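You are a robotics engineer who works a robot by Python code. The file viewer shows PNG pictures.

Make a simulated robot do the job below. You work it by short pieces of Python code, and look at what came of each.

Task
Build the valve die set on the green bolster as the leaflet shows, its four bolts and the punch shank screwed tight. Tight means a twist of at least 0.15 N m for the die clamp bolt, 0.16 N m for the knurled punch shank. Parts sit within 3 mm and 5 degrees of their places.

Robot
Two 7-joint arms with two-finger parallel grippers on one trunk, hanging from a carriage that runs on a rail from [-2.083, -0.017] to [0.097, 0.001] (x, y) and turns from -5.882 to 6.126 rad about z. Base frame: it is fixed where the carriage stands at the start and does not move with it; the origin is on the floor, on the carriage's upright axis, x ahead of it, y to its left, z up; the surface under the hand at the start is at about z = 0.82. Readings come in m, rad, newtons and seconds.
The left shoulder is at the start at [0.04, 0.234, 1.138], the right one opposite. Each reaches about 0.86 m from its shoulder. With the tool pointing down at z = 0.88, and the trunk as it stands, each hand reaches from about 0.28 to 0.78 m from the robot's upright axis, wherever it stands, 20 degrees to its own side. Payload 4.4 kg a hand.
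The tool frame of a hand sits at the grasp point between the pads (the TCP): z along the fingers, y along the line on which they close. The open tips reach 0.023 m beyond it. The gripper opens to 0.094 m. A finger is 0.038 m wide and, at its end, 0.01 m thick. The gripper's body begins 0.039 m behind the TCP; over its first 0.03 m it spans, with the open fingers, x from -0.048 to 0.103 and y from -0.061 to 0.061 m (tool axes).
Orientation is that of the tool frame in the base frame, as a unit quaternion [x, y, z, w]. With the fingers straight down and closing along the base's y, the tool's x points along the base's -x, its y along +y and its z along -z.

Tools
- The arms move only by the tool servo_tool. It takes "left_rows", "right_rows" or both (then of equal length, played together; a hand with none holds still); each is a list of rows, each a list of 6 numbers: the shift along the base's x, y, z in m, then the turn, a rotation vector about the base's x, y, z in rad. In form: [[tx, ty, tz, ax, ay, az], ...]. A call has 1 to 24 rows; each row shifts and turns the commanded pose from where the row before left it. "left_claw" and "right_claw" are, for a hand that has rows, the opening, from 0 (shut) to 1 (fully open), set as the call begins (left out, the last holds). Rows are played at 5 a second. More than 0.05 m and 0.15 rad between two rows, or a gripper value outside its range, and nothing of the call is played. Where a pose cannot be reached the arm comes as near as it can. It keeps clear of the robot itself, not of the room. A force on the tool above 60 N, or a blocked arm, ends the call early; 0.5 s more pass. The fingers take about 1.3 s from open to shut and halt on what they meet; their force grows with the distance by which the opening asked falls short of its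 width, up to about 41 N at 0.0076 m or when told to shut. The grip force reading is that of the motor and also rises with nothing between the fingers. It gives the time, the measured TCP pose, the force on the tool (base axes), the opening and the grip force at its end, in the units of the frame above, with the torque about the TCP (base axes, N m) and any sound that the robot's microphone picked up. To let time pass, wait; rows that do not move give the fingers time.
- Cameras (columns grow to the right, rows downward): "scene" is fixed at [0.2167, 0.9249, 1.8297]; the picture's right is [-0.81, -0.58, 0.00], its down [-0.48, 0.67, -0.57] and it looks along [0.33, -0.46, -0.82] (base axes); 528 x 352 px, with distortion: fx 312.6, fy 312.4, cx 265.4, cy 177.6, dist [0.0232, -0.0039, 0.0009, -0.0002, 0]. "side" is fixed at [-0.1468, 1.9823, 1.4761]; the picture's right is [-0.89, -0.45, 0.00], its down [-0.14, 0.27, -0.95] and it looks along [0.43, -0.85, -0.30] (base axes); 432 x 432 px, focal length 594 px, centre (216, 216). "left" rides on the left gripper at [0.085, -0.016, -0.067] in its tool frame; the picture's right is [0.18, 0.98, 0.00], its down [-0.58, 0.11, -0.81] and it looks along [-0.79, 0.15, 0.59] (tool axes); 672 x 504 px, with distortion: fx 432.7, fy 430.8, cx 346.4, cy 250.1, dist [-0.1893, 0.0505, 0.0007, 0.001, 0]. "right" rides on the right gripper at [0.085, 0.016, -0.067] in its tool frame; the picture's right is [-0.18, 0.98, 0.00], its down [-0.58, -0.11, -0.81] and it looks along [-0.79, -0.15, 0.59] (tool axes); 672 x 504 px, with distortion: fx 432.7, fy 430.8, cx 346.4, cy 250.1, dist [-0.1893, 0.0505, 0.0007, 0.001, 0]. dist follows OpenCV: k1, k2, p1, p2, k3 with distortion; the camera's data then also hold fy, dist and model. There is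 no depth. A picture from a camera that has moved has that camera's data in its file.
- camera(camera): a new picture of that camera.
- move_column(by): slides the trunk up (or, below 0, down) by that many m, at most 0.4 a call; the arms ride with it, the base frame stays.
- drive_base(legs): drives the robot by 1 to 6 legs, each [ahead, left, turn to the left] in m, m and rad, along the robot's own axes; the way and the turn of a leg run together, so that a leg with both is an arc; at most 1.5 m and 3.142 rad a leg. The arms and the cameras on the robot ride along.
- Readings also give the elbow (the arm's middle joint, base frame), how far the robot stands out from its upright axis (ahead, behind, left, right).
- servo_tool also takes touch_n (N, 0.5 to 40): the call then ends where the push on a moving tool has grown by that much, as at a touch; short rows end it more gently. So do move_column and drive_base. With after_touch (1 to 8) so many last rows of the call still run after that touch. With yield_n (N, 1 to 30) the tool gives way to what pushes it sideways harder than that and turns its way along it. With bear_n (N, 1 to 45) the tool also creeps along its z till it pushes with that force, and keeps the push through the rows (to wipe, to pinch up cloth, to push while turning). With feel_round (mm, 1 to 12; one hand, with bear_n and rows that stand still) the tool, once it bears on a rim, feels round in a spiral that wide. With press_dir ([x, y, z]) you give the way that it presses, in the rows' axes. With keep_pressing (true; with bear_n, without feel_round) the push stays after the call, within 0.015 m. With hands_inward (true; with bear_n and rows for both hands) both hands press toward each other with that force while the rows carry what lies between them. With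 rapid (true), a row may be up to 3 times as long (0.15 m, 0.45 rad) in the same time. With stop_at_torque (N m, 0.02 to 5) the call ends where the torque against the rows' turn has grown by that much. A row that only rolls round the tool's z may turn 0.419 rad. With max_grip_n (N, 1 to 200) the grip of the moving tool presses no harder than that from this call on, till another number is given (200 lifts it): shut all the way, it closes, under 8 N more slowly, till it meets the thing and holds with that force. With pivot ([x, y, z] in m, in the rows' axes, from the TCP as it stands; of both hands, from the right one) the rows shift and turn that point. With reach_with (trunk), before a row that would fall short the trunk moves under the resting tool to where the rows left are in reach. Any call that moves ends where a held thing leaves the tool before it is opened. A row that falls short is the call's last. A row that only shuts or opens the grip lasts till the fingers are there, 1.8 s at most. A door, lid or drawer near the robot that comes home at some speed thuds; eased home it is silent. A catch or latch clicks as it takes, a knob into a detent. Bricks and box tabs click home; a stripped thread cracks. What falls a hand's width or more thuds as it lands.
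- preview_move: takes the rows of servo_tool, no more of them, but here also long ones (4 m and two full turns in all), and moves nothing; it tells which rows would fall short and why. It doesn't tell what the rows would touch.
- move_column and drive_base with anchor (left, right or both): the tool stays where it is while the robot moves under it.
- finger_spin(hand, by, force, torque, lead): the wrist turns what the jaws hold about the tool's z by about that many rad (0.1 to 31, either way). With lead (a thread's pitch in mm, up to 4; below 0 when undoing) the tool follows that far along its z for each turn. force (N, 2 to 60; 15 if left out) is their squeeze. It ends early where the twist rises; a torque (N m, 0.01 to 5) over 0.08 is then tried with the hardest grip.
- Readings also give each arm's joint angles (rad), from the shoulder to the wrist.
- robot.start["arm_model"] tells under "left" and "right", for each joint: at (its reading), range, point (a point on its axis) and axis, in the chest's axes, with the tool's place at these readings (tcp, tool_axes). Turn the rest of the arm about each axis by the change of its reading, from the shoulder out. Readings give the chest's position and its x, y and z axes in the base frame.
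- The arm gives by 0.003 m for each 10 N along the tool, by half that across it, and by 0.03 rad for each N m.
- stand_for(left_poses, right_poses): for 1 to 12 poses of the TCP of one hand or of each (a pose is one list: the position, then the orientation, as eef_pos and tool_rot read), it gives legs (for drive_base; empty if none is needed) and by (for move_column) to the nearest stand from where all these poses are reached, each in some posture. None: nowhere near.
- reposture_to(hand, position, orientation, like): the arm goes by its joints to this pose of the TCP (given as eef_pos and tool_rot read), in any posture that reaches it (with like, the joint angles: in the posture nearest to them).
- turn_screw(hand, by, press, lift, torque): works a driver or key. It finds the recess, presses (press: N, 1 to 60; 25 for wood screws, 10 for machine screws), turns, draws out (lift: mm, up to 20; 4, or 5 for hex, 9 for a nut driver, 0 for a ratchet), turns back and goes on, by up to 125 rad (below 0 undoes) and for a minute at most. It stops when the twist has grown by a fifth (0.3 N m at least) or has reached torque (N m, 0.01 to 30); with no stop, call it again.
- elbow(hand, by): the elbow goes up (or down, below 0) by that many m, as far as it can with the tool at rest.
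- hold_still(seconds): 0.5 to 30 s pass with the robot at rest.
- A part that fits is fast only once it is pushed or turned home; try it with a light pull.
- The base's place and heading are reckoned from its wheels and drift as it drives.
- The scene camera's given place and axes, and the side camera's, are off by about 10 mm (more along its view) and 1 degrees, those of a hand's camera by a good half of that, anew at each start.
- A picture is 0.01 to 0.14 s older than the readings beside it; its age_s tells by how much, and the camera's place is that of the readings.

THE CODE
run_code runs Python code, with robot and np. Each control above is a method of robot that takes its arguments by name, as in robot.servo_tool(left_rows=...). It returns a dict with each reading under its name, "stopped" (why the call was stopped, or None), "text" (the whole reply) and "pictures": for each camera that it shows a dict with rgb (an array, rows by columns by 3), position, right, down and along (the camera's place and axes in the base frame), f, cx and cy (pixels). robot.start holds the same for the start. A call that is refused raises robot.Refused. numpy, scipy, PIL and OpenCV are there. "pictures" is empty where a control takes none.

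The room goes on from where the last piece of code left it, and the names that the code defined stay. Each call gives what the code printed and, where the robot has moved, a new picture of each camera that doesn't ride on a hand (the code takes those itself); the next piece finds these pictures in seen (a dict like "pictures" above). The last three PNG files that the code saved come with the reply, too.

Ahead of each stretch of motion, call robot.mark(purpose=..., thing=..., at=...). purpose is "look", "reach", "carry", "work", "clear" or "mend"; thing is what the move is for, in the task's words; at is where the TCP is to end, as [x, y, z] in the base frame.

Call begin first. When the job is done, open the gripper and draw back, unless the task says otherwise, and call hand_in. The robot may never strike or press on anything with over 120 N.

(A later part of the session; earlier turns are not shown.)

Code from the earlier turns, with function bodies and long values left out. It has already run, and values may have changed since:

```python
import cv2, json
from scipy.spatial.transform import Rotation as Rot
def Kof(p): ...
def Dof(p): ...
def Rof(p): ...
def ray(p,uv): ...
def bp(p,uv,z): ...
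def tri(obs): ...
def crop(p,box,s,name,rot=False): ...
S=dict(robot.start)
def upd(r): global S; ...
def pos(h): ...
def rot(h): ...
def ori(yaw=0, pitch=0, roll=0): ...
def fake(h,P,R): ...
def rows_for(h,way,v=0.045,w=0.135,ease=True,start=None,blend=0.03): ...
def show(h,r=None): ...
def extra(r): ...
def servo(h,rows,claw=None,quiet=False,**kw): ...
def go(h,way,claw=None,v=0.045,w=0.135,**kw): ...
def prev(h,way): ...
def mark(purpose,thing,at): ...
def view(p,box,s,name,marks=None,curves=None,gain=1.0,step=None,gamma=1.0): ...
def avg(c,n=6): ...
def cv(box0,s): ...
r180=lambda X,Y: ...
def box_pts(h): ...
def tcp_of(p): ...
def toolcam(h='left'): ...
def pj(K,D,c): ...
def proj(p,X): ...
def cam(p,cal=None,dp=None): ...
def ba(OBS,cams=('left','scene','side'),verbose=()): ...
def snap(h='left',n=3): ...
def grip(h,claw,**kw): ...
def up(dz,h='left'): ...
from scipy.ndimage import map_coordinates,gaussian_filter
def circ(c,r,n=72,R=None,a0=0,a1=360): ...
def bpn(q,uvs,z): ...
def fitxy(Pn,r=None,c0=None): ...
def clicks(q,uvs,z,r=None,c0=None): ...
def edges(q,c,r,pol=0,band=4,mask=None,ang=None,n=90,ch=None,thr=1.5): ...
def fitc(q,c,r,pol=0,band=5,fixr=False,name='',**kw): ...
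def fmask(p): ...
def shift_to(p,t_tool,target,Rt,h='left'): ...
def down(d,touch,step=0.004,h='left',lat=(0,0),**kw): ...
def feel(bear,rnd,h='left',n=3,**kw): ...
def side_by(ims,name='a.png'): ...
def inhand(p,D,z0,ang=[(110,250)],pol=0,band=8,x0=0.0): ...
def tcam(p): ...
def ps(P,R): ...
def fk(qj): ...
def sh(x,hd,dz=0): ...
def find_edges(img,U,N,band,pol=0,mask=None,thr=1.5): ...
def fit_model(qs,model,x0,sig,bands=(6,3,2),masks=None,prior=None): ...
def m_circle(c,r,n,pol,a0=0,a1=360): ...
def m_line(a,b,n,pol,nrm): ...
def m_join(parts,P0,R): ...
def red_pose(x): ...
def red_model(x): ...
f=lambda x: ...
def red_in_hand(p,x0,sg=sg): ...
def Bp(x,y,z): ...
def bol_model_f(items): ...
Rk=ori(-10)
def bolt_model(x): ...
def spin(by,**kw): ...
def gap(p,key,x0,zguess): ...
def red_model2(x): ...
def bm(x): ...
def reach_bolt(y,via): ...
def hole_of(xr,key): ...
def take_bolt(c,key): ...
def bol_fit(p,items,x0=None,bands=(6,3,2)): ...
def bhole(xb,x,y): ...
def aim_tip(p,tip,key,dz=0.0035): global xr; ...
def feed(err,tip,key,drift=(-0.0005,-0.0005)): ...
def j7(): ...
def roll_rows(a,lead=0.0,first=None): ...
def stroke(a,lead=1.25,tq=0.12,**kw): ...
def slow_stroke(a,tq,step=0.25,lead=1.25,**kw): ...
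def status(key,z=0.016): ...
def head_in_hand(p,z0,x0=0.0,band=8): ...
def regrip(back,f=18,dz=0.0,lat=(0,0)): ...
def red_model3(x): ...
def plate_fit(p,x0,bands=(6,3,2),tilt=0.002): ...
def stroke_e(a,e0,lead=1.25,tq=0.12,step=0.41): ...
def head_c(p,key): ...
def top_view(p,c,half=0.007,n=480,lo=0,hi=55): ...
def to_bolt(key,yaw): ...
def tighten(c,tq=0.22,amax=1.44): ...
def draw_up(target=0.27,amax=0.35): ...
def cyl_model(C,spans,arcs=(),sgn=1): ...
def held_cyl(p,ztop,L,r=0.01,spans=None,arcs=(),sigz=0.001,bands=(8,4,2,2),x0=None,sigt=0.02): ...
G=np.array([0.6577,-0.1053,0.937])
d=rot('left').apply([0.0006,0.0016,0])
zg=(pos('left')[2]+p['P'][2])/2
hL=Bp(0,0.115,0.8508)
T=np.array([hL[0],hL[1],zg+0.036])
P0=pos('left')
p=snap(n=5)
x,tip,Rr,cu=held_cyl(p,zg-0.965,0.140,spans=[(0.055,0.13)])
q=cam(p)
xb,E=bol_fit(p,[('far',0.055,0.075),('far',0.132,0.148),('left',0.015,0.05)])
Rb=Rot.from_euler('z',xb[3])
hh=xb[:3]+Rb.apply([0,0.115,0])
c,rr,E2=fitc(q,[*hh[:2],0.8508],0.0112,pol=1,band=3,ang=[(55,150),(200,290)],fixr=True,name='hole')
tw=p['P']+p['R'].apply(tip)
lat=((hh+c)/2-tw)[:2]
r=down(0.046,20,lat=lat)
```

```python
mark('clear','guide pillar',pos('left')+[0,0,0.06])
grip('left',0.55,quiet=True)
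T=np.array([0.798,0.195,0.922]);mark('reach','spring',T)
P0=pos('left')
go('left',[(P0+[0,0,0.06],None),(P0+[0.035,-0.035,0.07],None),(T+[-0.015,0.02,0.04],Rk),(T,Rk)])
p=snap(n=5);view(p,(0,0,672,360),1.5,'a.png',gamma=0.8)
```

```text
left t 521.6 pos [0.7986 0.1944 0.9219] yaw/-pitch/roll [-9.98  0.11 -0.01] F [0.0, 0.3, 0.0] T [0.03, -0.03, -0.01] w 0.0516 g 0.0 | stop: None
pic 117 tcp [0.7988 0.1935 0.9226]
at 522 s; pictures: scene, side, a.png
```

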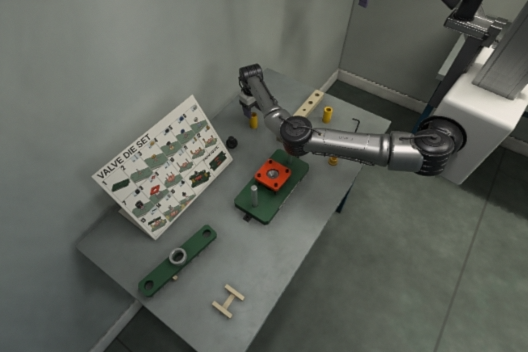

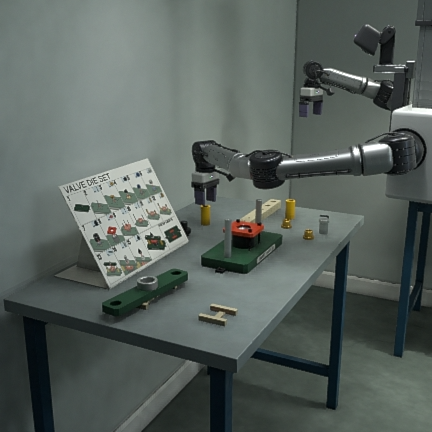

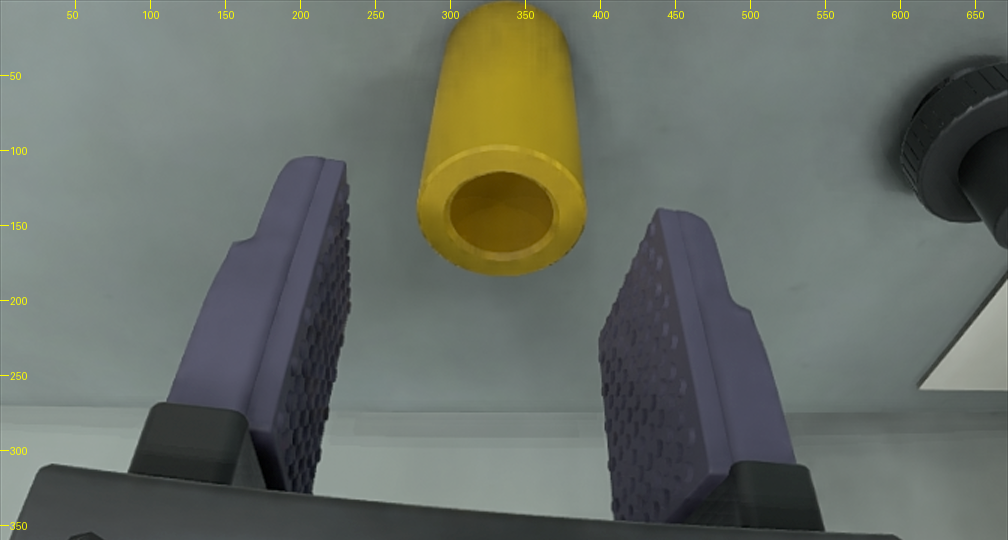

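```python
def tube_model(C,zb=0.8205,ch=0.001):
    def model(x):
        Cl=C-x[:3];az=np.arctan2(Cl[1],Cl[0]);da=np.arccos(x[3]/np.hypot(Cl[0],Cl[1]));H=x[2]-zb;parts=[];A=np.degrees(az)
        for s in(1,-1):
            n=np.array([np.cos(az+s*da),np.sin(az+s*da),0])
            parts.append(m_line(x[3]*n-[0,0,0.001],x[3]*n-[0,0,H-0.001],25,0,n))
        parts.append(m_circle([0,0,-0.0005],x[3]-0.0004,24,0,A+110,A+250))
        parts.append(m_circle([0,0,-H+ch],x[3],30,0,A-75,A+75))
        return m_join(parts,x[:3],Rot.identity())
    return model
q=cam(p);md=tube_model(q['position'])
x,E=fit_model([q],md,[0.798,0.1945,0.889,0.017],[0.004,0.004,0.004,0.002],bands=(9,5,3,2),masks=[fmask(p)]);print(x)
c,rr,E2=fitc(q,[x[0],x[1],x[2]-0.001],0.0105,pol=1,band=4,ang=[(-70,70)],name='bore')
view(p,(240,0,430,200),4.5,'a.png',curves=[proj(q,md(x)[0]),E2]);SP=x
```

```text
edges 96 median px 0.19 out 1
[0.7984 0.1955 0.8887 0.017 ]
bore [0.798  0.1955 0.8877] D 20.76 mm err 0.00 n 35
at 522 s; pictures: a.png
```

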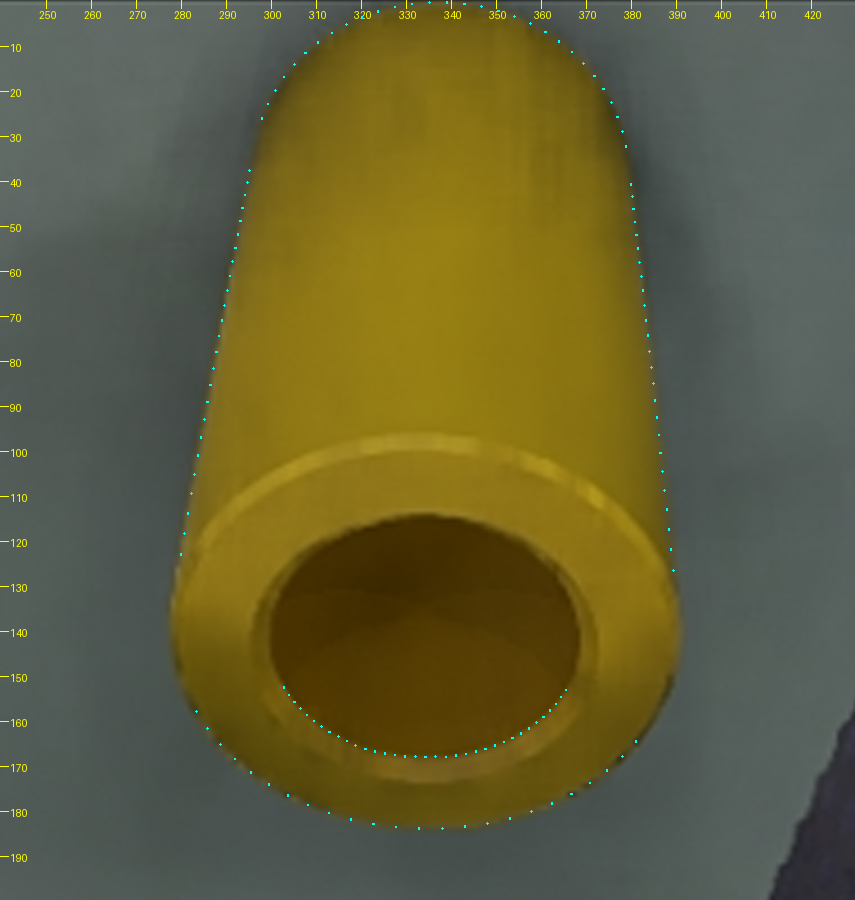

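```python
G=np.array([0.7983,0.1955,0.900]);mark('reach','spring',G)
go('left',[(G+(pos('left')-p['P']),Rk)],v=0.015,w=0.1)
grip('left',0)
zg=pos('left')[2];print(zg)
assert 0.03<S['left_grip_width']<0.036
T=np.array([0.5537,0.520,zg-0.8205+0.9655+0.007]);mark('carry','spring',[0.5537,0.52,zg+0.0303])
P0=pos('left')
go('left',[(P0+[0,0,0.03],None),(P0+[-0.05,0.07,0.11],Rk),(T+[0.03,-0.04,0.012],Rk),(T,Rk)])
p=snap(n=5)
x,tip,Rr,cu=held_cyl(p,zg-0.8887,0.0682,r=0.017,spans=[(0.016,0.066)],arcs=[(0.0672,0,105,255,0)])
q=cam(p)
mdp=cyl_model(q['position'],[(0.016,0.05)])
cu.append(proj(q,mdp([0.5537,0.52,0.9655,0.01,0,0])[0]))
view(p,(100,0,560,260),2.2,'a.png',curves=cu)
```

```text
left t 522.3 pos [0.7984 0.1958 0.8989] yaw/-pitch/roll [-9.98  0.11 -0.01] F [0.4, -0.5, -0.2] T [0.0, -0.01, 0.0] w 0.0516 g 0.0 | stop: None
left t 523.3 pos [0.7985 0.1954 0.8991] yaw/-pitch/roll [-9.87 -0.22  0.13] F [-0.2, -0.4, 0.0] T [-0.01, -0.04, -0.01] w 0.0329 g 40.8 | stop: None
0.8991
left t 526.2 pos [0.5543 0.5182 1.0484] yaw/-pitch/roll [-9.98  0.09 -0.24] F [-0.1, 0.3, -3.4] T [0.01, -0.01, -0.03] w 0.0329 g 41.0 | stop: None
pic 118 tcp [0.5535 0.5184 1.0485]
edges 80 median px 0.01 out 0
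top [0.0004 0.0001 0.011 ] tilt [0.6727 0.2027] tip [ 0.0007 -0.0007  0.0792]
at 526 s; pictures: scene, side, a.png
```

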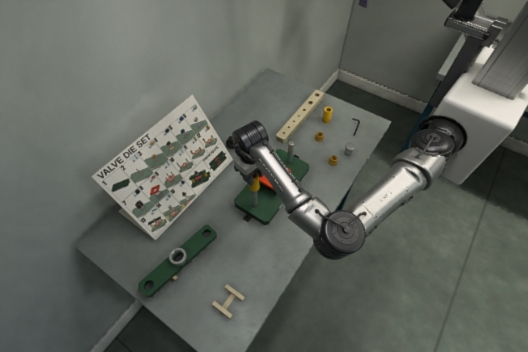

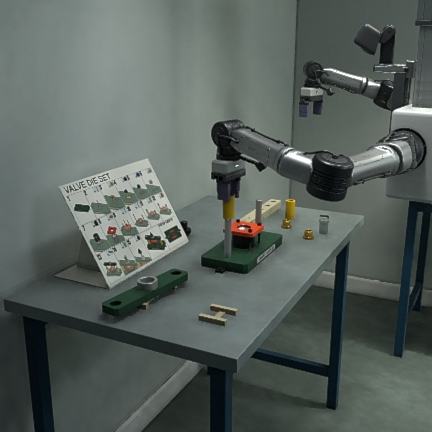

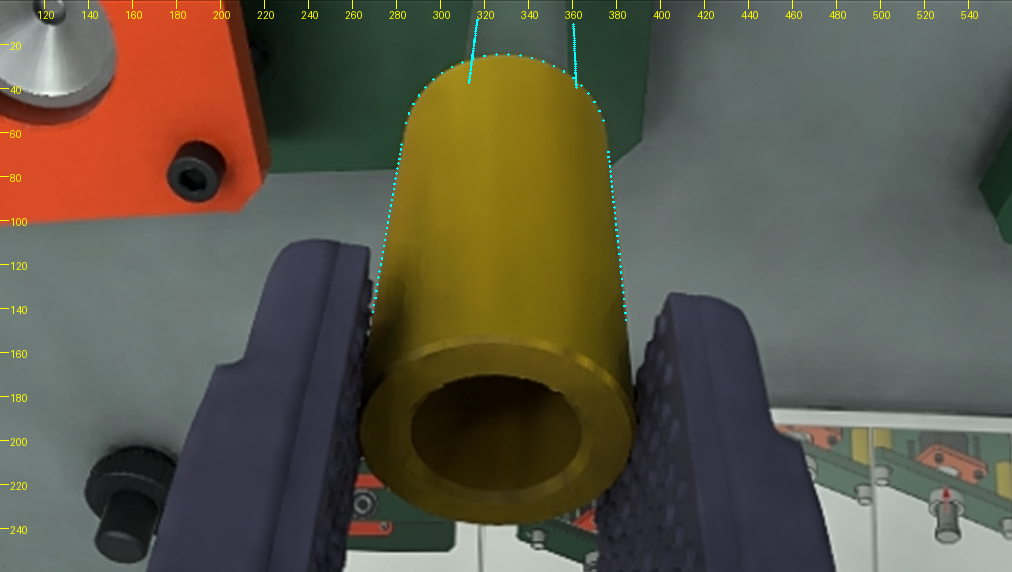

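```python
def ymask(p):
    a=gaussian_filter(p['rgb'].astype(float),(1,1,0));m=(a[...,0]>1.8*a[...,2]+10)
    return cv2.dilate(m.astype(np.uint8),np.ones((3,3)))>0
def pil_fit(p,c0,span=(0.018,0.06),extra_mask=None):
    q=cam(p);md=cyl_model(q['position'],[span])
    x,E=fit_model([q],md,[c0[0],c0[1],0.9655,0.01,0,0],[0.001,0.003,1e-5,1e-5,1e-4,1e-4],bands=(6,3,2),masks=[fmask(p)|ymask(p)])
    print('pillar',x[:3]);return x[:3],E[0]
xb,E=bol_fit(p,[('far',0.045,0.075),('left',0.015,0.06)]);hh=xb[:3]+Rot.from_euler('z',xb[3]).apply([0,0.115,0]);print(hh)
cp,E2=pil_fit(p,hh)
print('spring foot',p['P']+p['R'].apply(tip),'axis',(p['R']*Rr).apply([0,0,1]))
view(p,(200,0,420,110),4.5,'a.png',curves=[E,E2])
```

```text
edges 38 median px 0.18 out 0
bolster [0.555  0.4038 0.8509] 0.43792128673618413
[0.5541 0.5188 0.8509]
edges 46 median px 0.19 out 0
pillar [0.5535 0.5185 0.9655]
spring foot [0.5525 0.5176 0.9693] axis [-0.0082 -0.0146 -0.9999]
at 526 s; pictures: a.png
```

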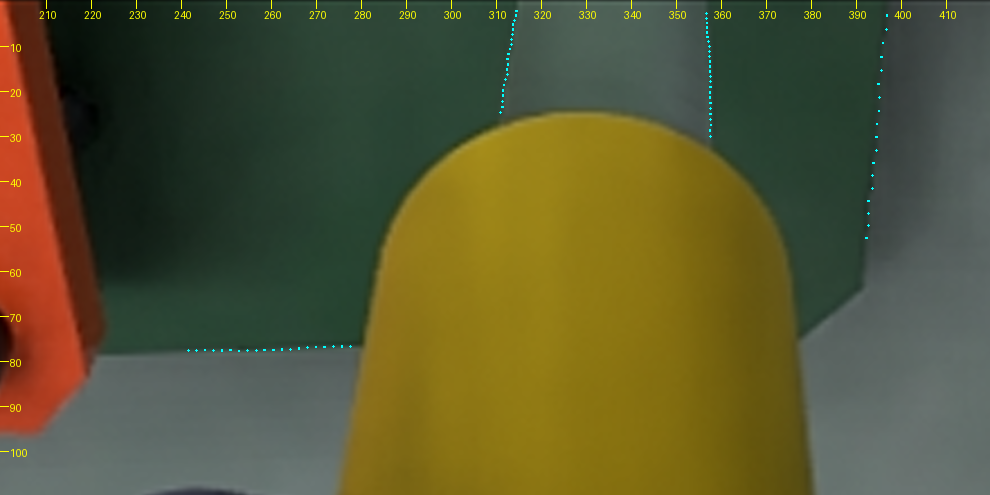

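```python
def slide(d,touch,lat=(0,0),w=(0,0,0),first=0.002,n=23):
    rows=[[lat[0],lat[1],-first,*w]]+[[0,0,-(d-first)/n,0,0,0]]*n
    return servo('left',rows,touch_n=touch)
r=slide(0.123,12,lat=(0.0008,0.0001),w=(0.010,-0.006,0))
print('foot z',pos('left')[2]-tip[2])
```

```text
left t 531.5 pos [0.5546 0.5207 0.9297] yaw/-pitch/roll [-9.87 -0.32  0.26] F [-2.9, -2.9, 4.4] T [-0.06, 0.14, 0.02] w 0.0329 g 40.7 | stop: None
foot z 0.8504562570287079
at 532 s; pictures: scene, side
```

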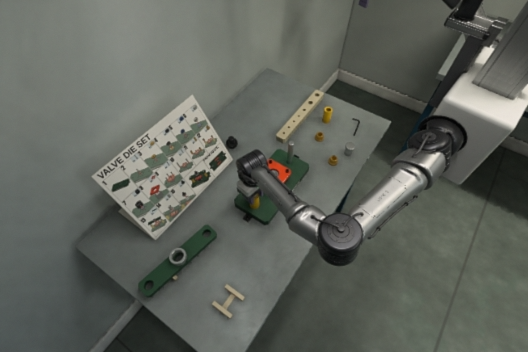

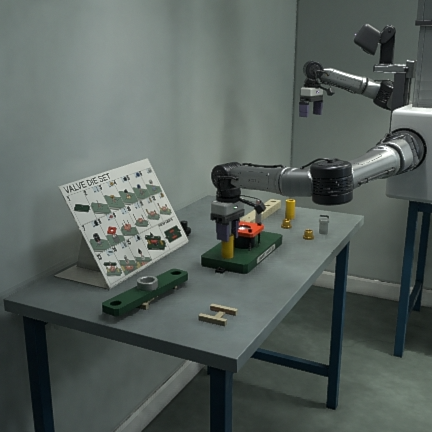

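```python
mark('clear','spring',pos('left')+[0,0,0.07])
servo('left',[[0,0,0.003,0,0,0]],claw=0.55,quiet=True);grip('left',0.55,quiet=True)
T=np.array([0.555,-0.011,0.922]);mark('reach','spring',T)
P0=pos('left')
go('left',[(P0+[0,0,0.07],None),(P0+[0,-0.04,0.085],Rk),((0.555,0.22,1.012),Rk),(T+[0,0.02,0.03],Rk),(T,Rk)])
p=snap(n=5)
q=cam(p);md=tube_model(q['position'])
x,E=fit_model([q],md,[0.555,-0.011,0.8887,0.017],[0.004,0.004,0.001,0.0002],bands=(12,5,3,2),masks=[fmask(p)]);print(x);SP=x
view(p,(0,0,672,360),1.5,'a.png',gamma=0.8,curves=[proj(q,md(x)[0])])
```

```text
left t 536.1 pos [ 0.554  -0.0118  0.9213] yaw/-pitch/roll [-9.98 -0.13 -0.22] F [-0.2, 0.0, -0.9] T [-0.01, -0.05, 0.0] w 0.052 g 0.0 | stop: None
pic 119 tcp [ 0.5542 -0.0117  0.9213]
edges 104 median px 0.17 out 1
[ 0.5567 -0.0118  0.8889  0.017 ]
at 536 s; pictures: scene, side, a.png
```

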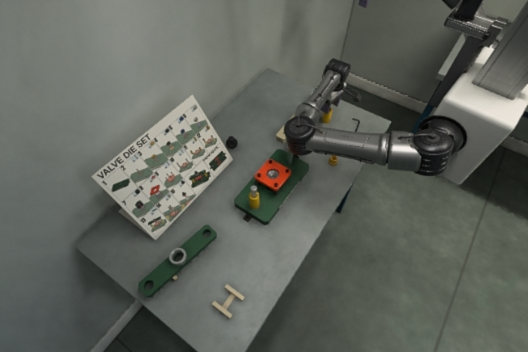

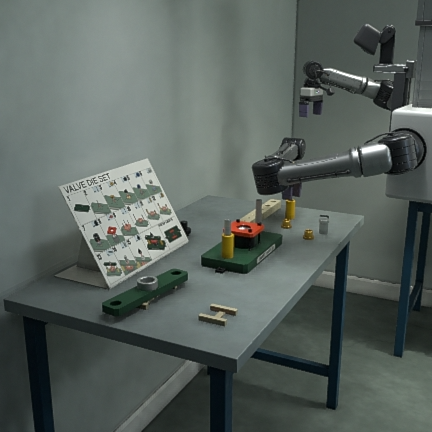

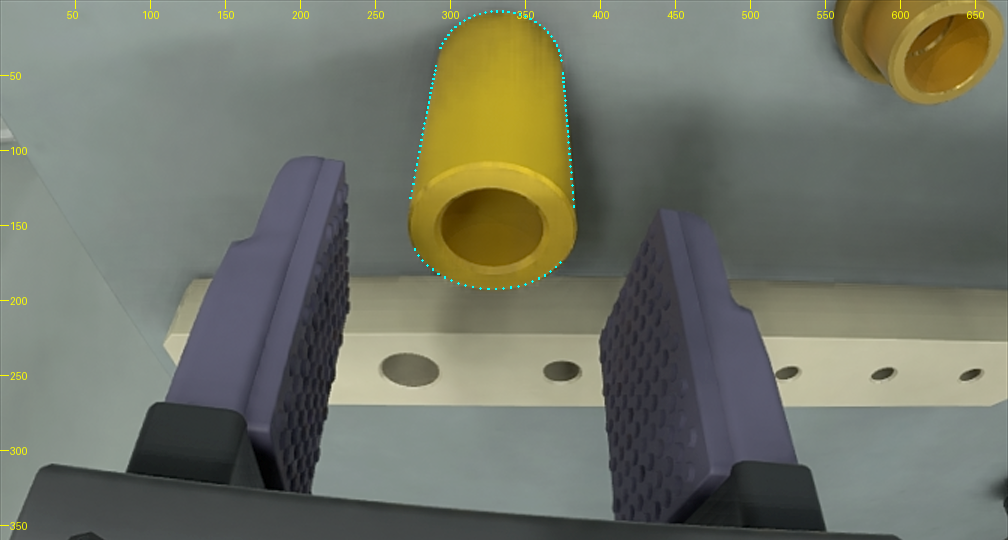

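```python
print(S['left_elbow'],S['left_joint angles'],S['chest position'])
sd=avg('side');view(sd,(190,110,370,280),5,'a.png',gamma=0.8,marks=list(proj(cam(sd),np.array([S['left_elbow'],Bp(0,-0.115,0.9655),Bp(0,0.115,0.9655)]))))
```

```text
[0.5104, 0.3095, 1.0516] [1.314, 0.38, -1.422, 1.859, 1.354, -1.684, 1.361] [0.0941, 0.0003, 1.1372]
at 536 s; pictures: a.png
```

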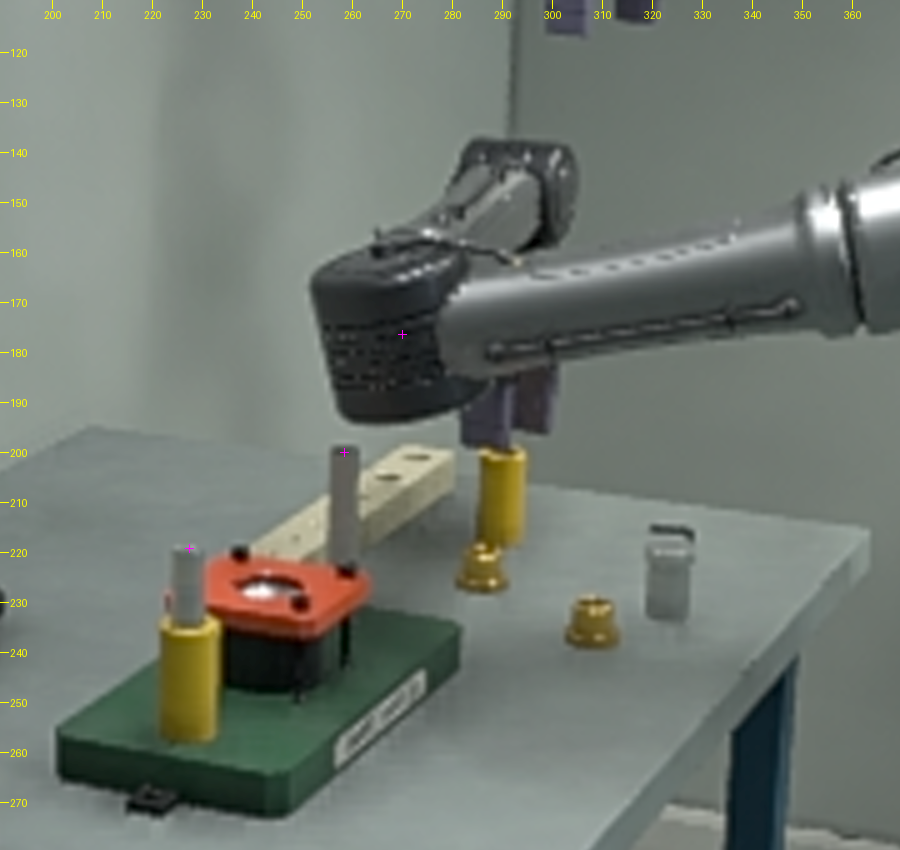

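```python
mark('reach','spring',[0.5567,-0.0118,0.900])
r=upd(robot.elbow(hand='left',by=0.15));extra(r);show('left');print(S['left_elbow'],S['left_joint angles'],S['chest position'])
p=snap(n=5)
q=cam(p);md=tube_model(q['position'])
x,E=fit_model([q],md,[0.5567,-0.0118,0.8887,0.017],[0.004,0.004,0.001,0.0002],bands=(12,5,3,2),masks=[fmask(p)]);print(x);SP=x
```

```text
left t 537.5 pos [ 0.5537 -0.0119  0.921 ] yaw/-pitch/roll [-9.98 -0.14 -0.33] F [-0.5, -1.0, -0.3] T [0.01, 0.01, 0.02] w 0.052 g 0.1 | stop: None
[0.5175, 0.2947, 1.1944] [1.758, 0.33, -1.96, 1.861, 1.651, -1.206, 1.393] [0.0942, 0.0004, 1.138]
pic 120 tcp [ 0.5539 -0.0118  0.921 ]
edges 104 median px 0.16 out 1
[ 0.5565 -0.0118  0.889   0.017 ]
at 538 s; pictures: scene, side
```

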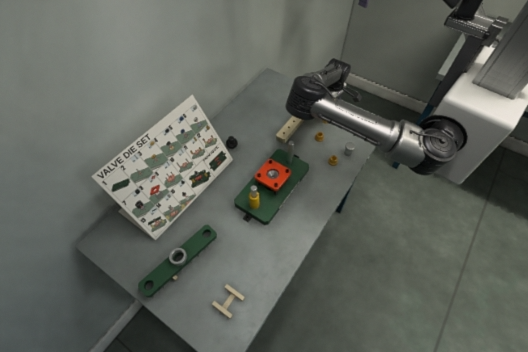

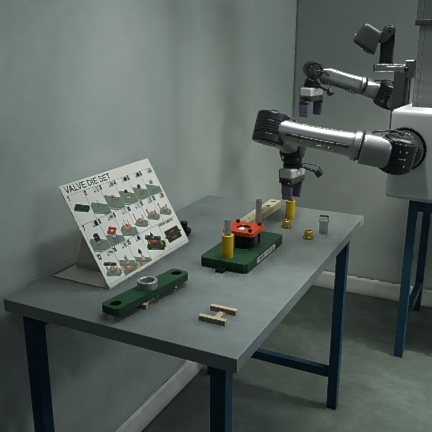

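```python
G=np.array([SP[0],SP[1],0.900])
go('left',[(G+(pos('left')-p['P']),Rk)],v=0.015,w=0.1);print(S['left_elbow'])
grip('left',0)
zg=pos('left')[2];print(zg)
assert 0.03<S['left_grip_width']<0.036
T=np.array([0.5551,0.290,zg-0.8205+0.9655+0.008]);mark('carry','spring',[0.5551,0.29,zg+0.0303])
P0=pos('left')
go('left',[(P0+[0,0,0.03],None),(P0+[0,0.09,0.125],Rk),(T+[0,-0.05,0.012],Rk),(T,Rk)]);print(S['left_elbow'])
p=snap(n=5)
x,tip,Rr,cu=held_cyl(p,zg-0.8887,0.0682,r=0.017,spans=[(0.016,0.066)],arcs=[(0.0672,0,105,255,0)])
xb,E=bol_fit(p,[('far',-0.075,-0.05),('right',0.015,0.06)]);hh=xb[:3]+Rot.from_euler('z',xb[3]).apply([0,-0.115,0]);print(hh)
cp,E2=pil_fit(p,hh)
print('spring foot',p['P']+p['R'].apply(tip),'axis',(p['R']*Rr).apply([0,0,1]))
view(p,(100,0,560,260),2.2,'a.png',curves=cu+[E,E2])
```

```text
left t 538.3 pos [ 0.5562 -0.0116  0.9006] yaw/-pitch/roll [-9.98 -0.13 -0.22] F [-0.2, -0.5, 0.7] T [-0.02, -0.01, -0.01] w 0.052 g 0.0 | stop: None
[0.5241, 0.2887, 1.1887]
left t 539.3 pos [ 0.5561 -0.0115  0.9004] yaw/-pitch/roll [-9.98  0.01  0.11] F [-0.5, 0.5, 0.3] T [-0.01, -0.03, 0.01] w 0.0331 g 40.8 | stop: None
0.9004
left t 541.7 pos [0.5537 0.2915 1.0529] yaw/-pitch/roll [-9.98  0.    0.  ] F [0.4, -0.4, -2.4] T [0.01, 0.02, 0.02] w 0.0331 g 41.5 | stop: None
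[0.348, 0.5436, 1.218]
pic 121 tcp [0.5537 0.2909 1.0528]
edges 81 median px 0.02 out 0
top [ 0.0009 -0.      0.0123] tilt [ 0.0571 -0.2117] tip [ 0.0006 -0.0001  0.0805]
edges 37 median px 0.04 out 0
bolster [0.5542 0.404  0.8508] 0.4450253474400547
[0.5551 0.289  0.8508]
edges 44 median px 0.05 out 0
pillar [0.5546 0.2897 0.9655]
spring foot [0.553  0.291  0.9724] axis [ 0.0029 -0.0018 -1.    ]
at 542 s; pictures: scene, side, a.png
```

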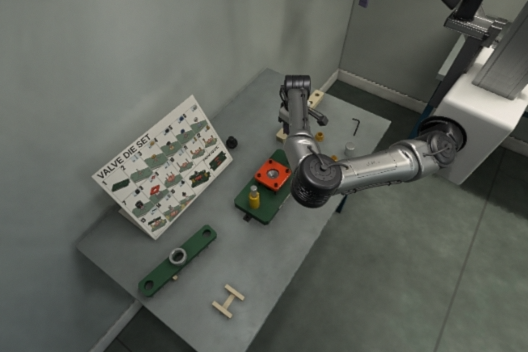

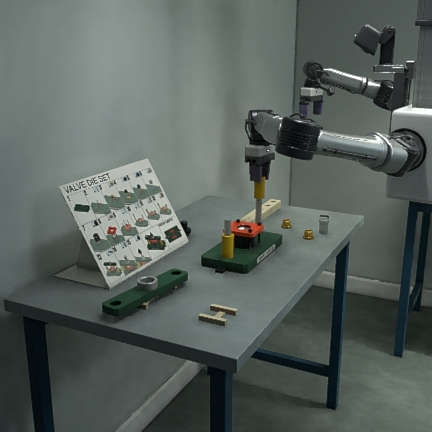

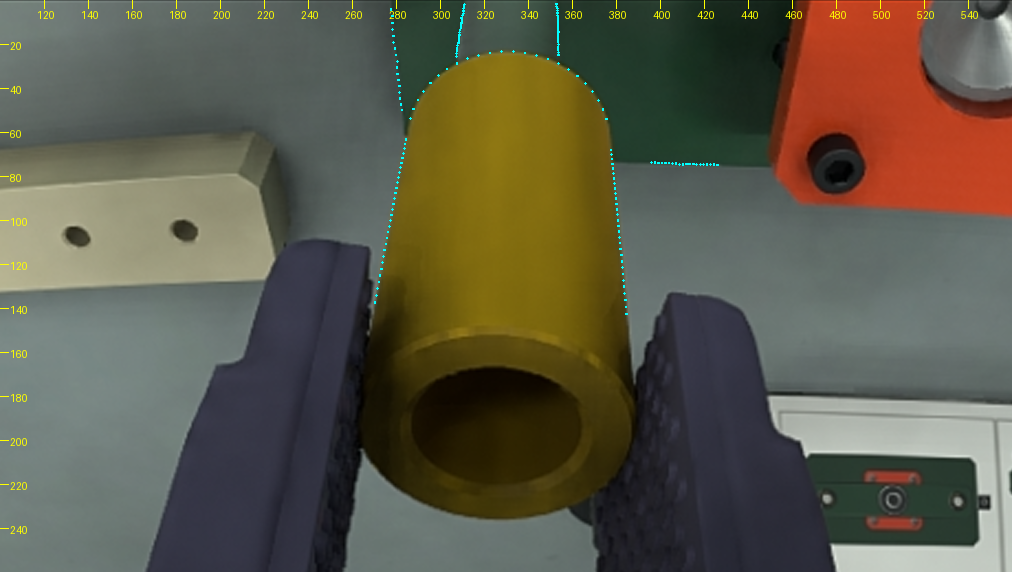

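```python
r=slide(0.9724-0.8508+0.003,12,lat=(0.0017,-0.0014))
print('foot z',pos('left')[2]-tip[2],S['left_elbow'])
```

```text
left t 547.0 pos [0.5573 0.2881 0.9316] yaw/-pitch/roll [-9.98  0.    0.  ] F [-1.5, 1.1, 2.6] T [0.14, 0.07, 0.03] w 0.0331 g 40.9 | stop: None
foot z 0.8511146660972024 [0.3648, 0.537, 1.1764]
at 547 s; pictures: scene, side
```

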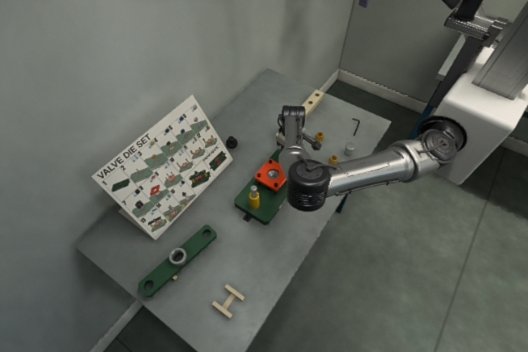

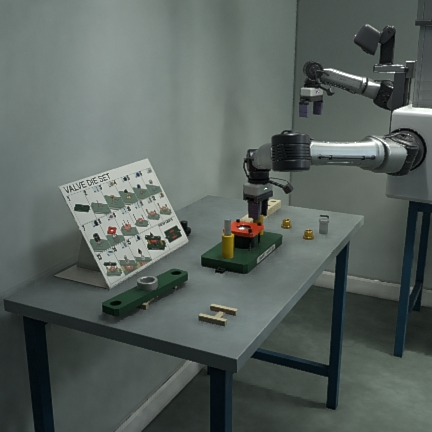

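```python
mark('clear','spring',pos('left')+[0,0,0.07])
servo('left',[[0,0,0.002,0,0,0]],claw=0.55,quiet=True);grip('left',0.55,quiet=True)
T=np.array([0.531,0.0935,0.882]);mark('reach','guide bush',T)
P0=pos('left')
go('left',[(P0+[0,0,0.068],None),(P0+[-0.005,-0.06,0.072],Rk),(T+[0,0.02,0.04],Rk),(T,Rk)]);print(S['left_elbow'])
p=snap(n=5)
view(p,(0,0,672,360),1.5,'a.png',gamma=0.8)
view(p,(250,40,420,200),6,'b.png',gamma=0.8)
```

```text
left t 550.3 pos [0.5311 0.0935 0.8841] yaw/-pitch/roll [-9.87  0.01  0.11] F [0.3, 0.1, 0.4] T [0.03, 0.0, -0.03] w 0.0522 g 0.1 | stop: None
[0.4932, 0.3917, 1.1711]
pic 122 tcp [0.5312 0.0941 0.8842]
at 550 s; pictures: scene, side, a.png, b.png
```

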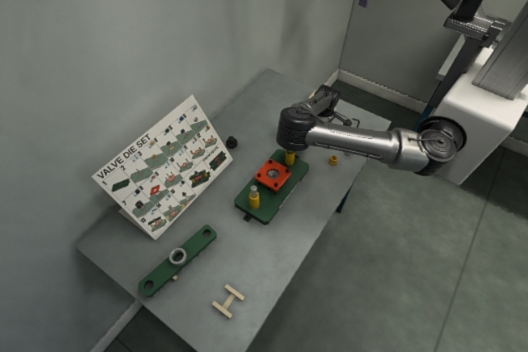

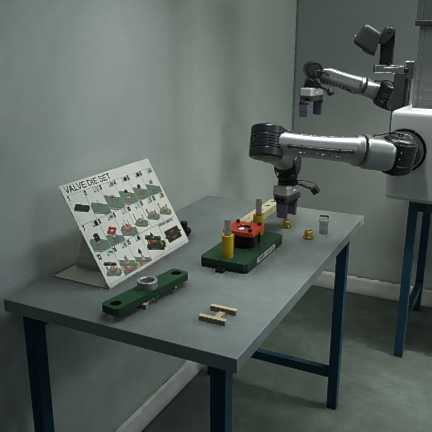

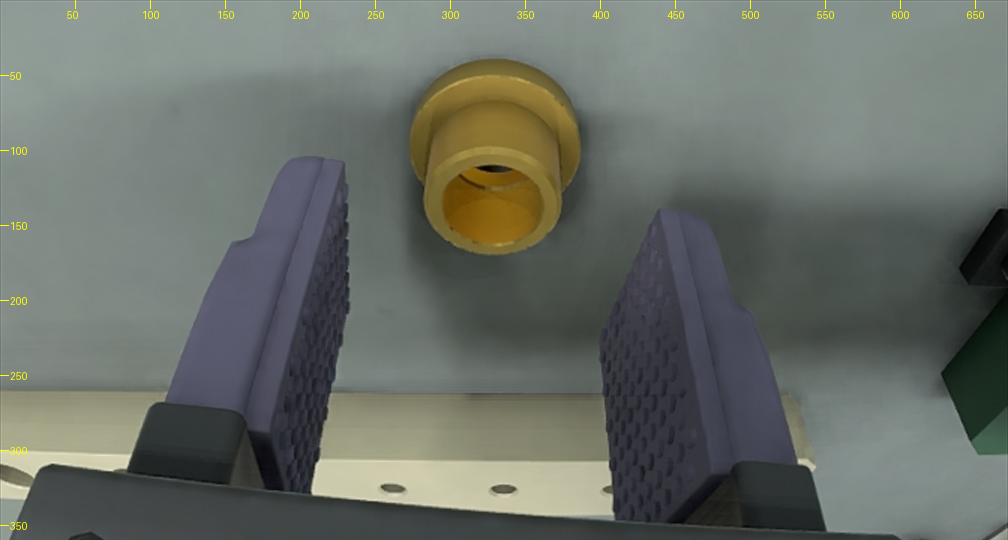

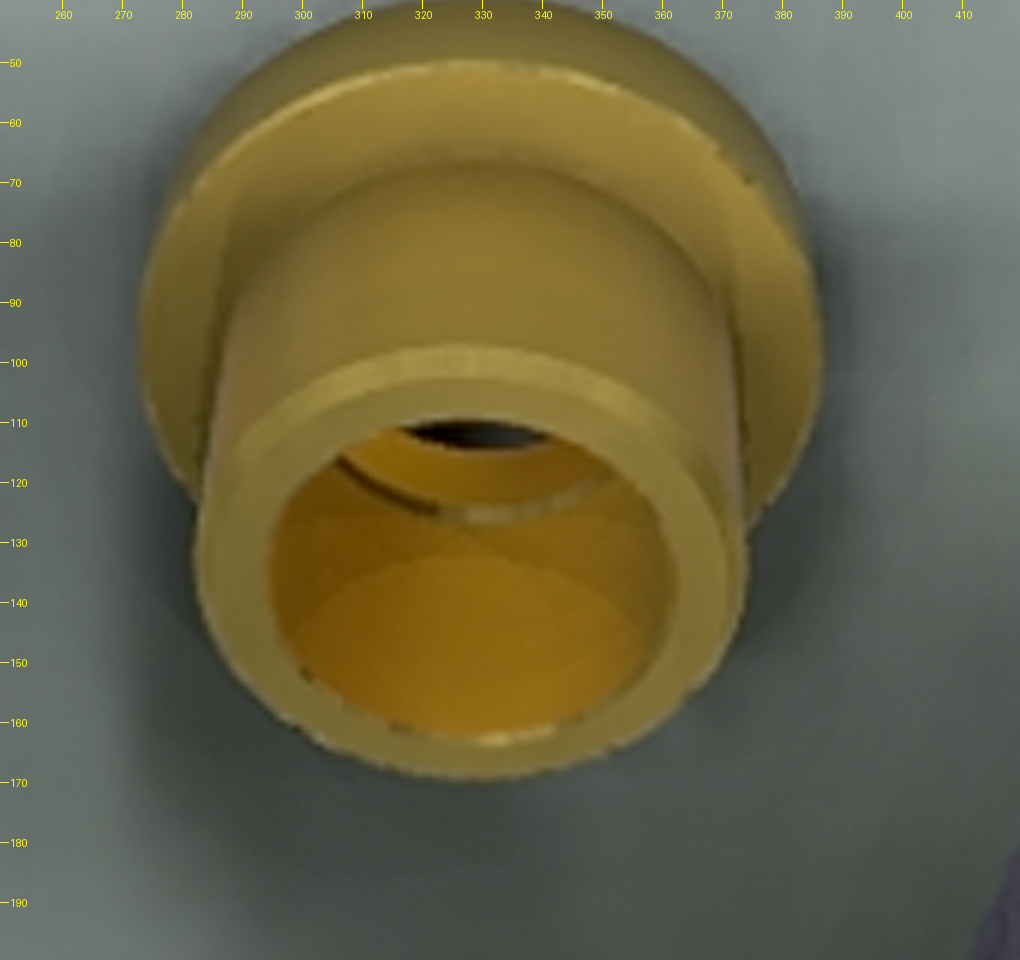

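```python
q=cam(p)
cf,rf,E1=fitc(q,[0.531,0.0935,0.821],0.019,pol=0,band=6,ang=[(110,230)],name='flange bottom')
ct,rt,E2=fitc(q,[0.531,0.0935,0.848],0.0135,pol=-1,band=6,ang=[(-80,60)],name='top far',ch=[1,0,-0.5])
def bush_model(C,sg=1):
    def model(x):
        # x,y,zbottom,H,rflange,rbody,hf
        Cl=C-x[:3];az=np.arctan2(Cl[1],Cl[0]);A=np.degrees(az);D=np.hypot(Cl[0],Cl[1]);parts=[]
        parts.append(m_circle([0,0,sg*0.0004],x[4],30,0,A-70,A+70))
        parts.append(m_circle([0,0,sg*(x[3]-0.0011)],x[5],24,0,A+90,A+125));parts.append(m_circle([0,0,sg*(x[3]-0.0011)],x[5],24,0,A+235,A+270))
        parts.append(m_circle([0,0,sg*(x[3]-0.0003)],x[5]-0.0008,24,0,A+150,A+210))
        parts.append(m_circle([0,0,sg*x[6]],x[4],12,0,A+85,A+110));parts.append(m_circle([0,0,sg*x[6]],x[4],12,0,A+250,A+275))
        parts.append(m_circle([0,0,sg*x[6]],x[4],20,0,A-50,A+50))
        return m_join(parts,x[:3],Rot.identity())
    return model
md=bush_model(q['position'])
x,E=fit_model([q],md,[cf[0],cf[1],0.8205,0.028,0.019,0.014,0.006],[0.003,0.003,0.0003,0.003,0.002,0.002,0.002],bands=(4,3,2));print(x);BU=x
view(p,(250,25,420,185),6,'b.png',gamma=0.8,curves=[proj(q,md(x)[0])])
```

```text
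flange bottom [0.53   0.0943 0.821 ] D 37.87 mm err 0.01 n 30
top far [0.5289 0.0943 0.848 ] D 27.30 mm err 0.03 n 36
edges 145 median px 0.03 out 3
[0.5301 0.0943 0.8205 0.0271 0.019  0.014  0.0075]
at 550 s; pictures: b.png
```

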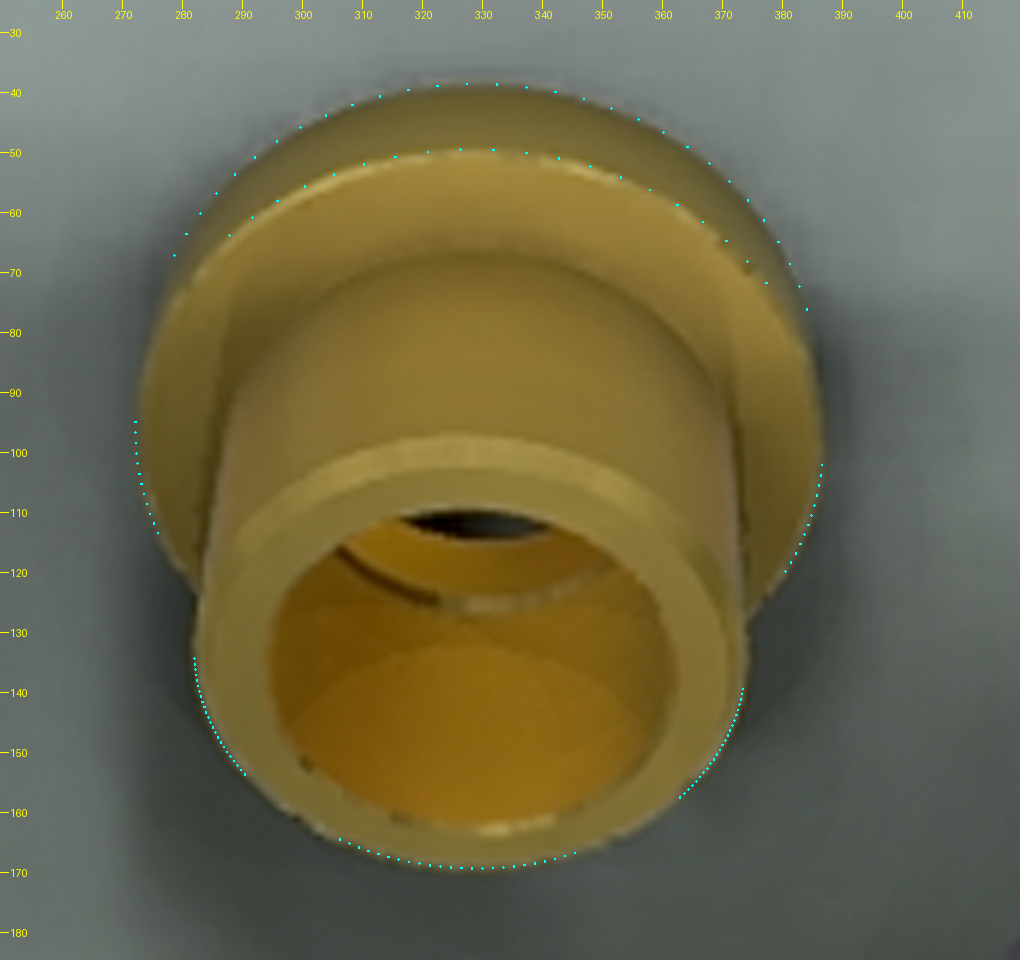

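```python
def pick_bush(BU,p):
    G=np.array([BU[0],BU[1],0.855]);mark('reach','guide bush',G)
    go('left',[(G+(pos('left')-p['P']),Rk)],v=0.017,w=0.1)
    grip('left',0)
    assert 0.025<S['left_grip_width']<0.030
    return pos('left')[2]
def held_bush(p,zg):
    tc=tcam(p);md=bush_model(tc['position'],sg=-1)
    x,E=fit_model([tc],md,[0,0,zg-0.8205,0.0271,0.019,0.014,0.0075],[0.003,0.003,0.0007,0.0001,0.00002,0.00002,0.0001],bands=(6,3,2),masks=[fmask(p)]);print('bush foot in tool',x[:3])
    return x[:3],[E[0]]
zg=pick_bush(BU,p)
T=np.array([0.5551,0.290,zg-0.8205+0.9655+0.007]);mark('carry','guide bush',[0.5551,0.29,zg-0.8205+0.919])
P0=pos('left')
go('left',[(P0+[0,0,0.025],None),(P0+[0.012,0.08,0.135],Rk),(T+[-0.003,-0.045,0.012],Rk),(T,Rk)]);print(S['left_elbow'])
p=snap(n=5)
tip,cu=held_bush(p,zg)
xb,E=bol_fit(p,[('far',-0.072,-0.05),('right',0.0,0.045)]);hh=xb[:3]+Rot.from_euler('z',xb[3]).apply([0,-0.115,0]);print(hh)
cp,E2=pil_fit(p,hh,span=(0.016,0.045))
print('foot',p['P']+p['R'].apply(tip))
view(p,(100,0,560,260),2.2,'a.png',curves=cu+[E,E2])
```

```text
left t 551.2 pos [0.5308 0.0944 0.8544] yaw/-pitch/roll [-9.98  0.    0.  ] F [0.1, -0.3, 0.6] T [0.01, -0.04, -0.02] w 0.0522 g 0.0 | stop: None
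left t 552.3 pos [0.5305 0.0946 0.8541] yaw/-pitch/roll [-10.21   0.     0.  ] F [0.8, -1.3, 0.7] T [0.03, 0.01, 0.0] w 0.0271 g 41.2 | stop: None
left t 554.4 pos [0.5533 0.2899 1.0067] yaw/-pitch/roll [-10.21   0.     0.  ] F [0.4, -0.9, -1.1] T [-0.02, 0.0, -0.03] w 0.0271 g 40.5 | stop: None
[0.3488, 0.5463, 1.204]
pic 123 tcp [0.5535 0.2896 1.0068]
edges 80 median px 0.18 out 4
bush foot in tool [0.0001 0.     0.0342]
edges 40 median px 0.01 out 0
bolster [0.5541 0.4042 0.8508] 0.45714618236784527
[0.555  0.2892 0.8508]
edges 17 median px 0.01 out 0
pillar [0.5549 0.2892 0.9655]
foot [0.5534 0.2896 0.9726]
at 554 s; pictures: scene, side, a.png
```

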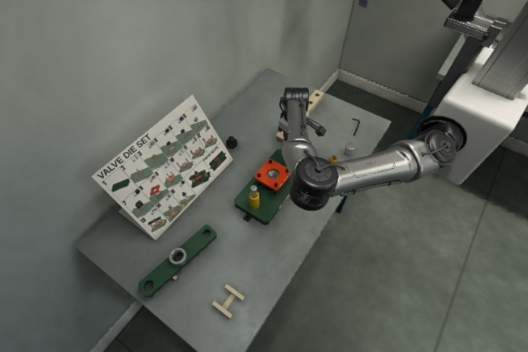

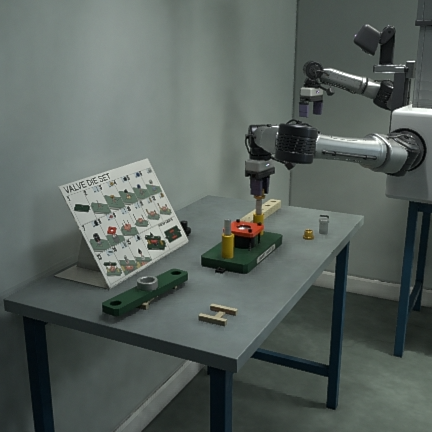

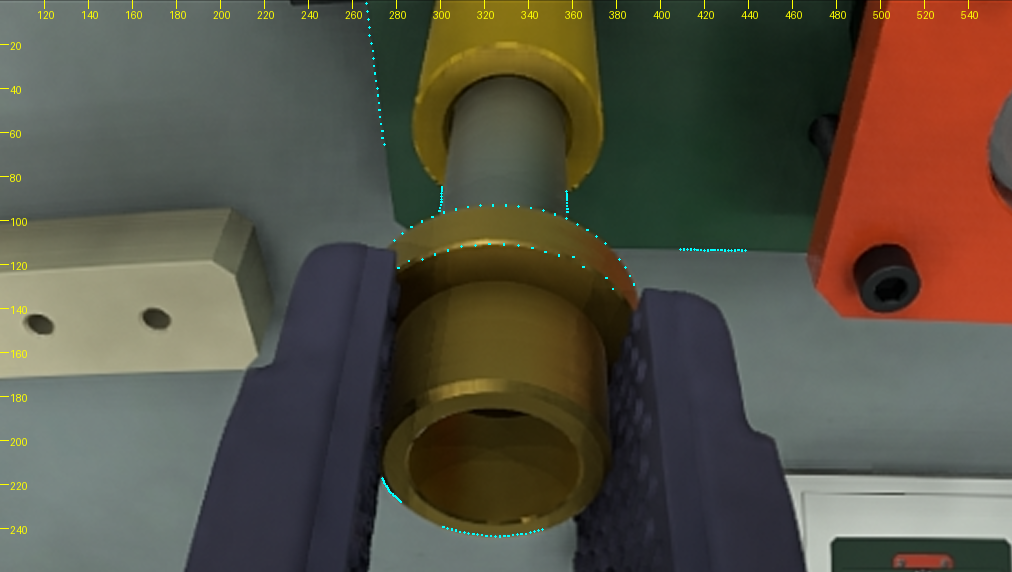

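```python
cs,rs,_=fitc(cam(p),[*cp[:2],0.918],0.017,pol=0,band=4,ang=[(45,100),(240,295)],fixr=True,name='spring top')
lat=((cs+cp)/2-(p['P']+p['R'].apply(tip)))[:2];print(lat);assert np.linalg.norm(lat)<0.003
r=slide(0.9726-0.919+0.003,12,lat=lat,n=11)
print('foot z',pos('left')[2]-tip[2],S['left_elbow'])
```

```text
spring top [0.5552 0.289  0.918 ] D 34.00 mm err 0.07 n 28
[ 0.0017 -0.0005]
left t 557.1 pos [0.5555 0.2893 0.953 ] yaw/-pitch/roll [-10.21   0.     0.  ] F [-1.9, -0.4, 6.5] T [-0.01, 0.08, 0.03] w 0.0271 g 41.4 | stop: None
foot z 0.9188064728816236 [0.3562, 0.5418, 1.1828]
at 557 s; pictures: scene, side
```

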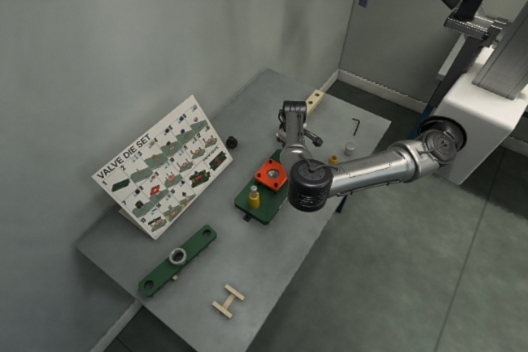

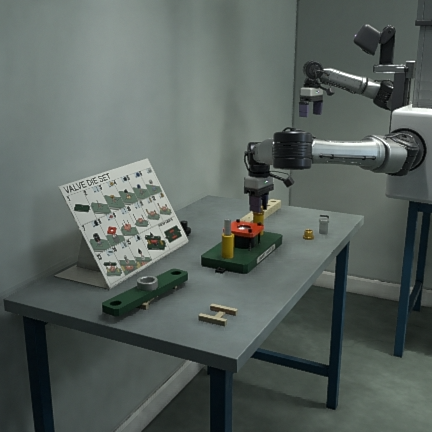

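```python
T=np.array([0.423,0.169,0.882]);P0=pos('left')
way=[(P0+[0,0,0.046],None),(P0+[-0.05,-0.045,0.046],Rk),(T+[0.012,0.01,0.04],Rk),(T,Rk)]
prev('left',way+[(T-[0,0,0.028],Rk)])
```

```text
every row is in reach
at 557 s; pictures: scene, side
```

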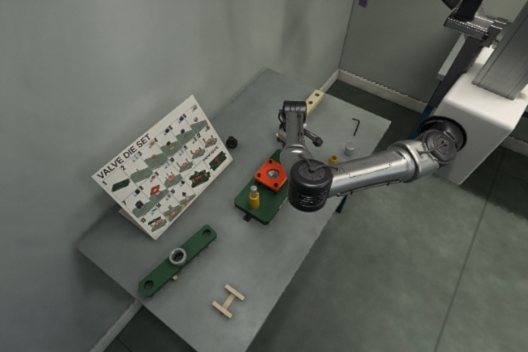

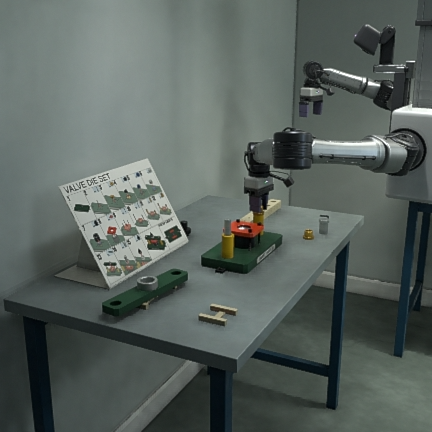

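```python
mark('clear','guide bush',pos('left')+[0,0,0.046])
servo('left',[[0,0,0.003,0,0,0]],claw=0.5,quiet=True);grip('left',0.5,quiet=True)
mark('reach','guide bush',T)
go('left',way);print(S['left_elbow'],S['left_joint angles'])
p=snap(n=5);q=cam(p)
cf,rf,E1=fitc(q,[0.423,0.169,0.821],0.019,pol=0,band=12,ang=[(110,230)],name='flange bottom')
md=bush_model(q['position'])
x,E=fit_model([q],md,[cf[0],cf[1],0.8205,0.0271,0.019,0.014,0.0075],[0.003,0.003,0.0003,0.001,0.0005,0.0005,0.001],bands=(4,3,2));print(x);BU=x
view(p,(0,0,672,360),1.5,'a.png',gamma=0.8,curves=[proj(q,md(x)[0])])
```

```text
left t 560.5 pos [0.4224 0.1678 0.8808] yaw/-pitch/roll [-9.76 -0.11  0.01] F [-0.3, -0.4, 0.3] T [0.0, 0.01, 0.0] w 0.0472 g 0.1 | stop: None
[0.4386, 0.4715, 1.1602] [1.712, 0.857, -2.115, 2.475, 1.272, -1.232, 1.559]
pic 124 tcp [0.4228 0.1683 0.8815]
flange bottom [0.4209 0.17   0.821 ] D 33.09 mm err 0.08 n 21
edges 98 median px 0.38 out 23
[0.4232 0.1706 0.8205 0.0237 0.02   0.0143 0.0028]
at 561 s; pictures: scene, side, a.png
```

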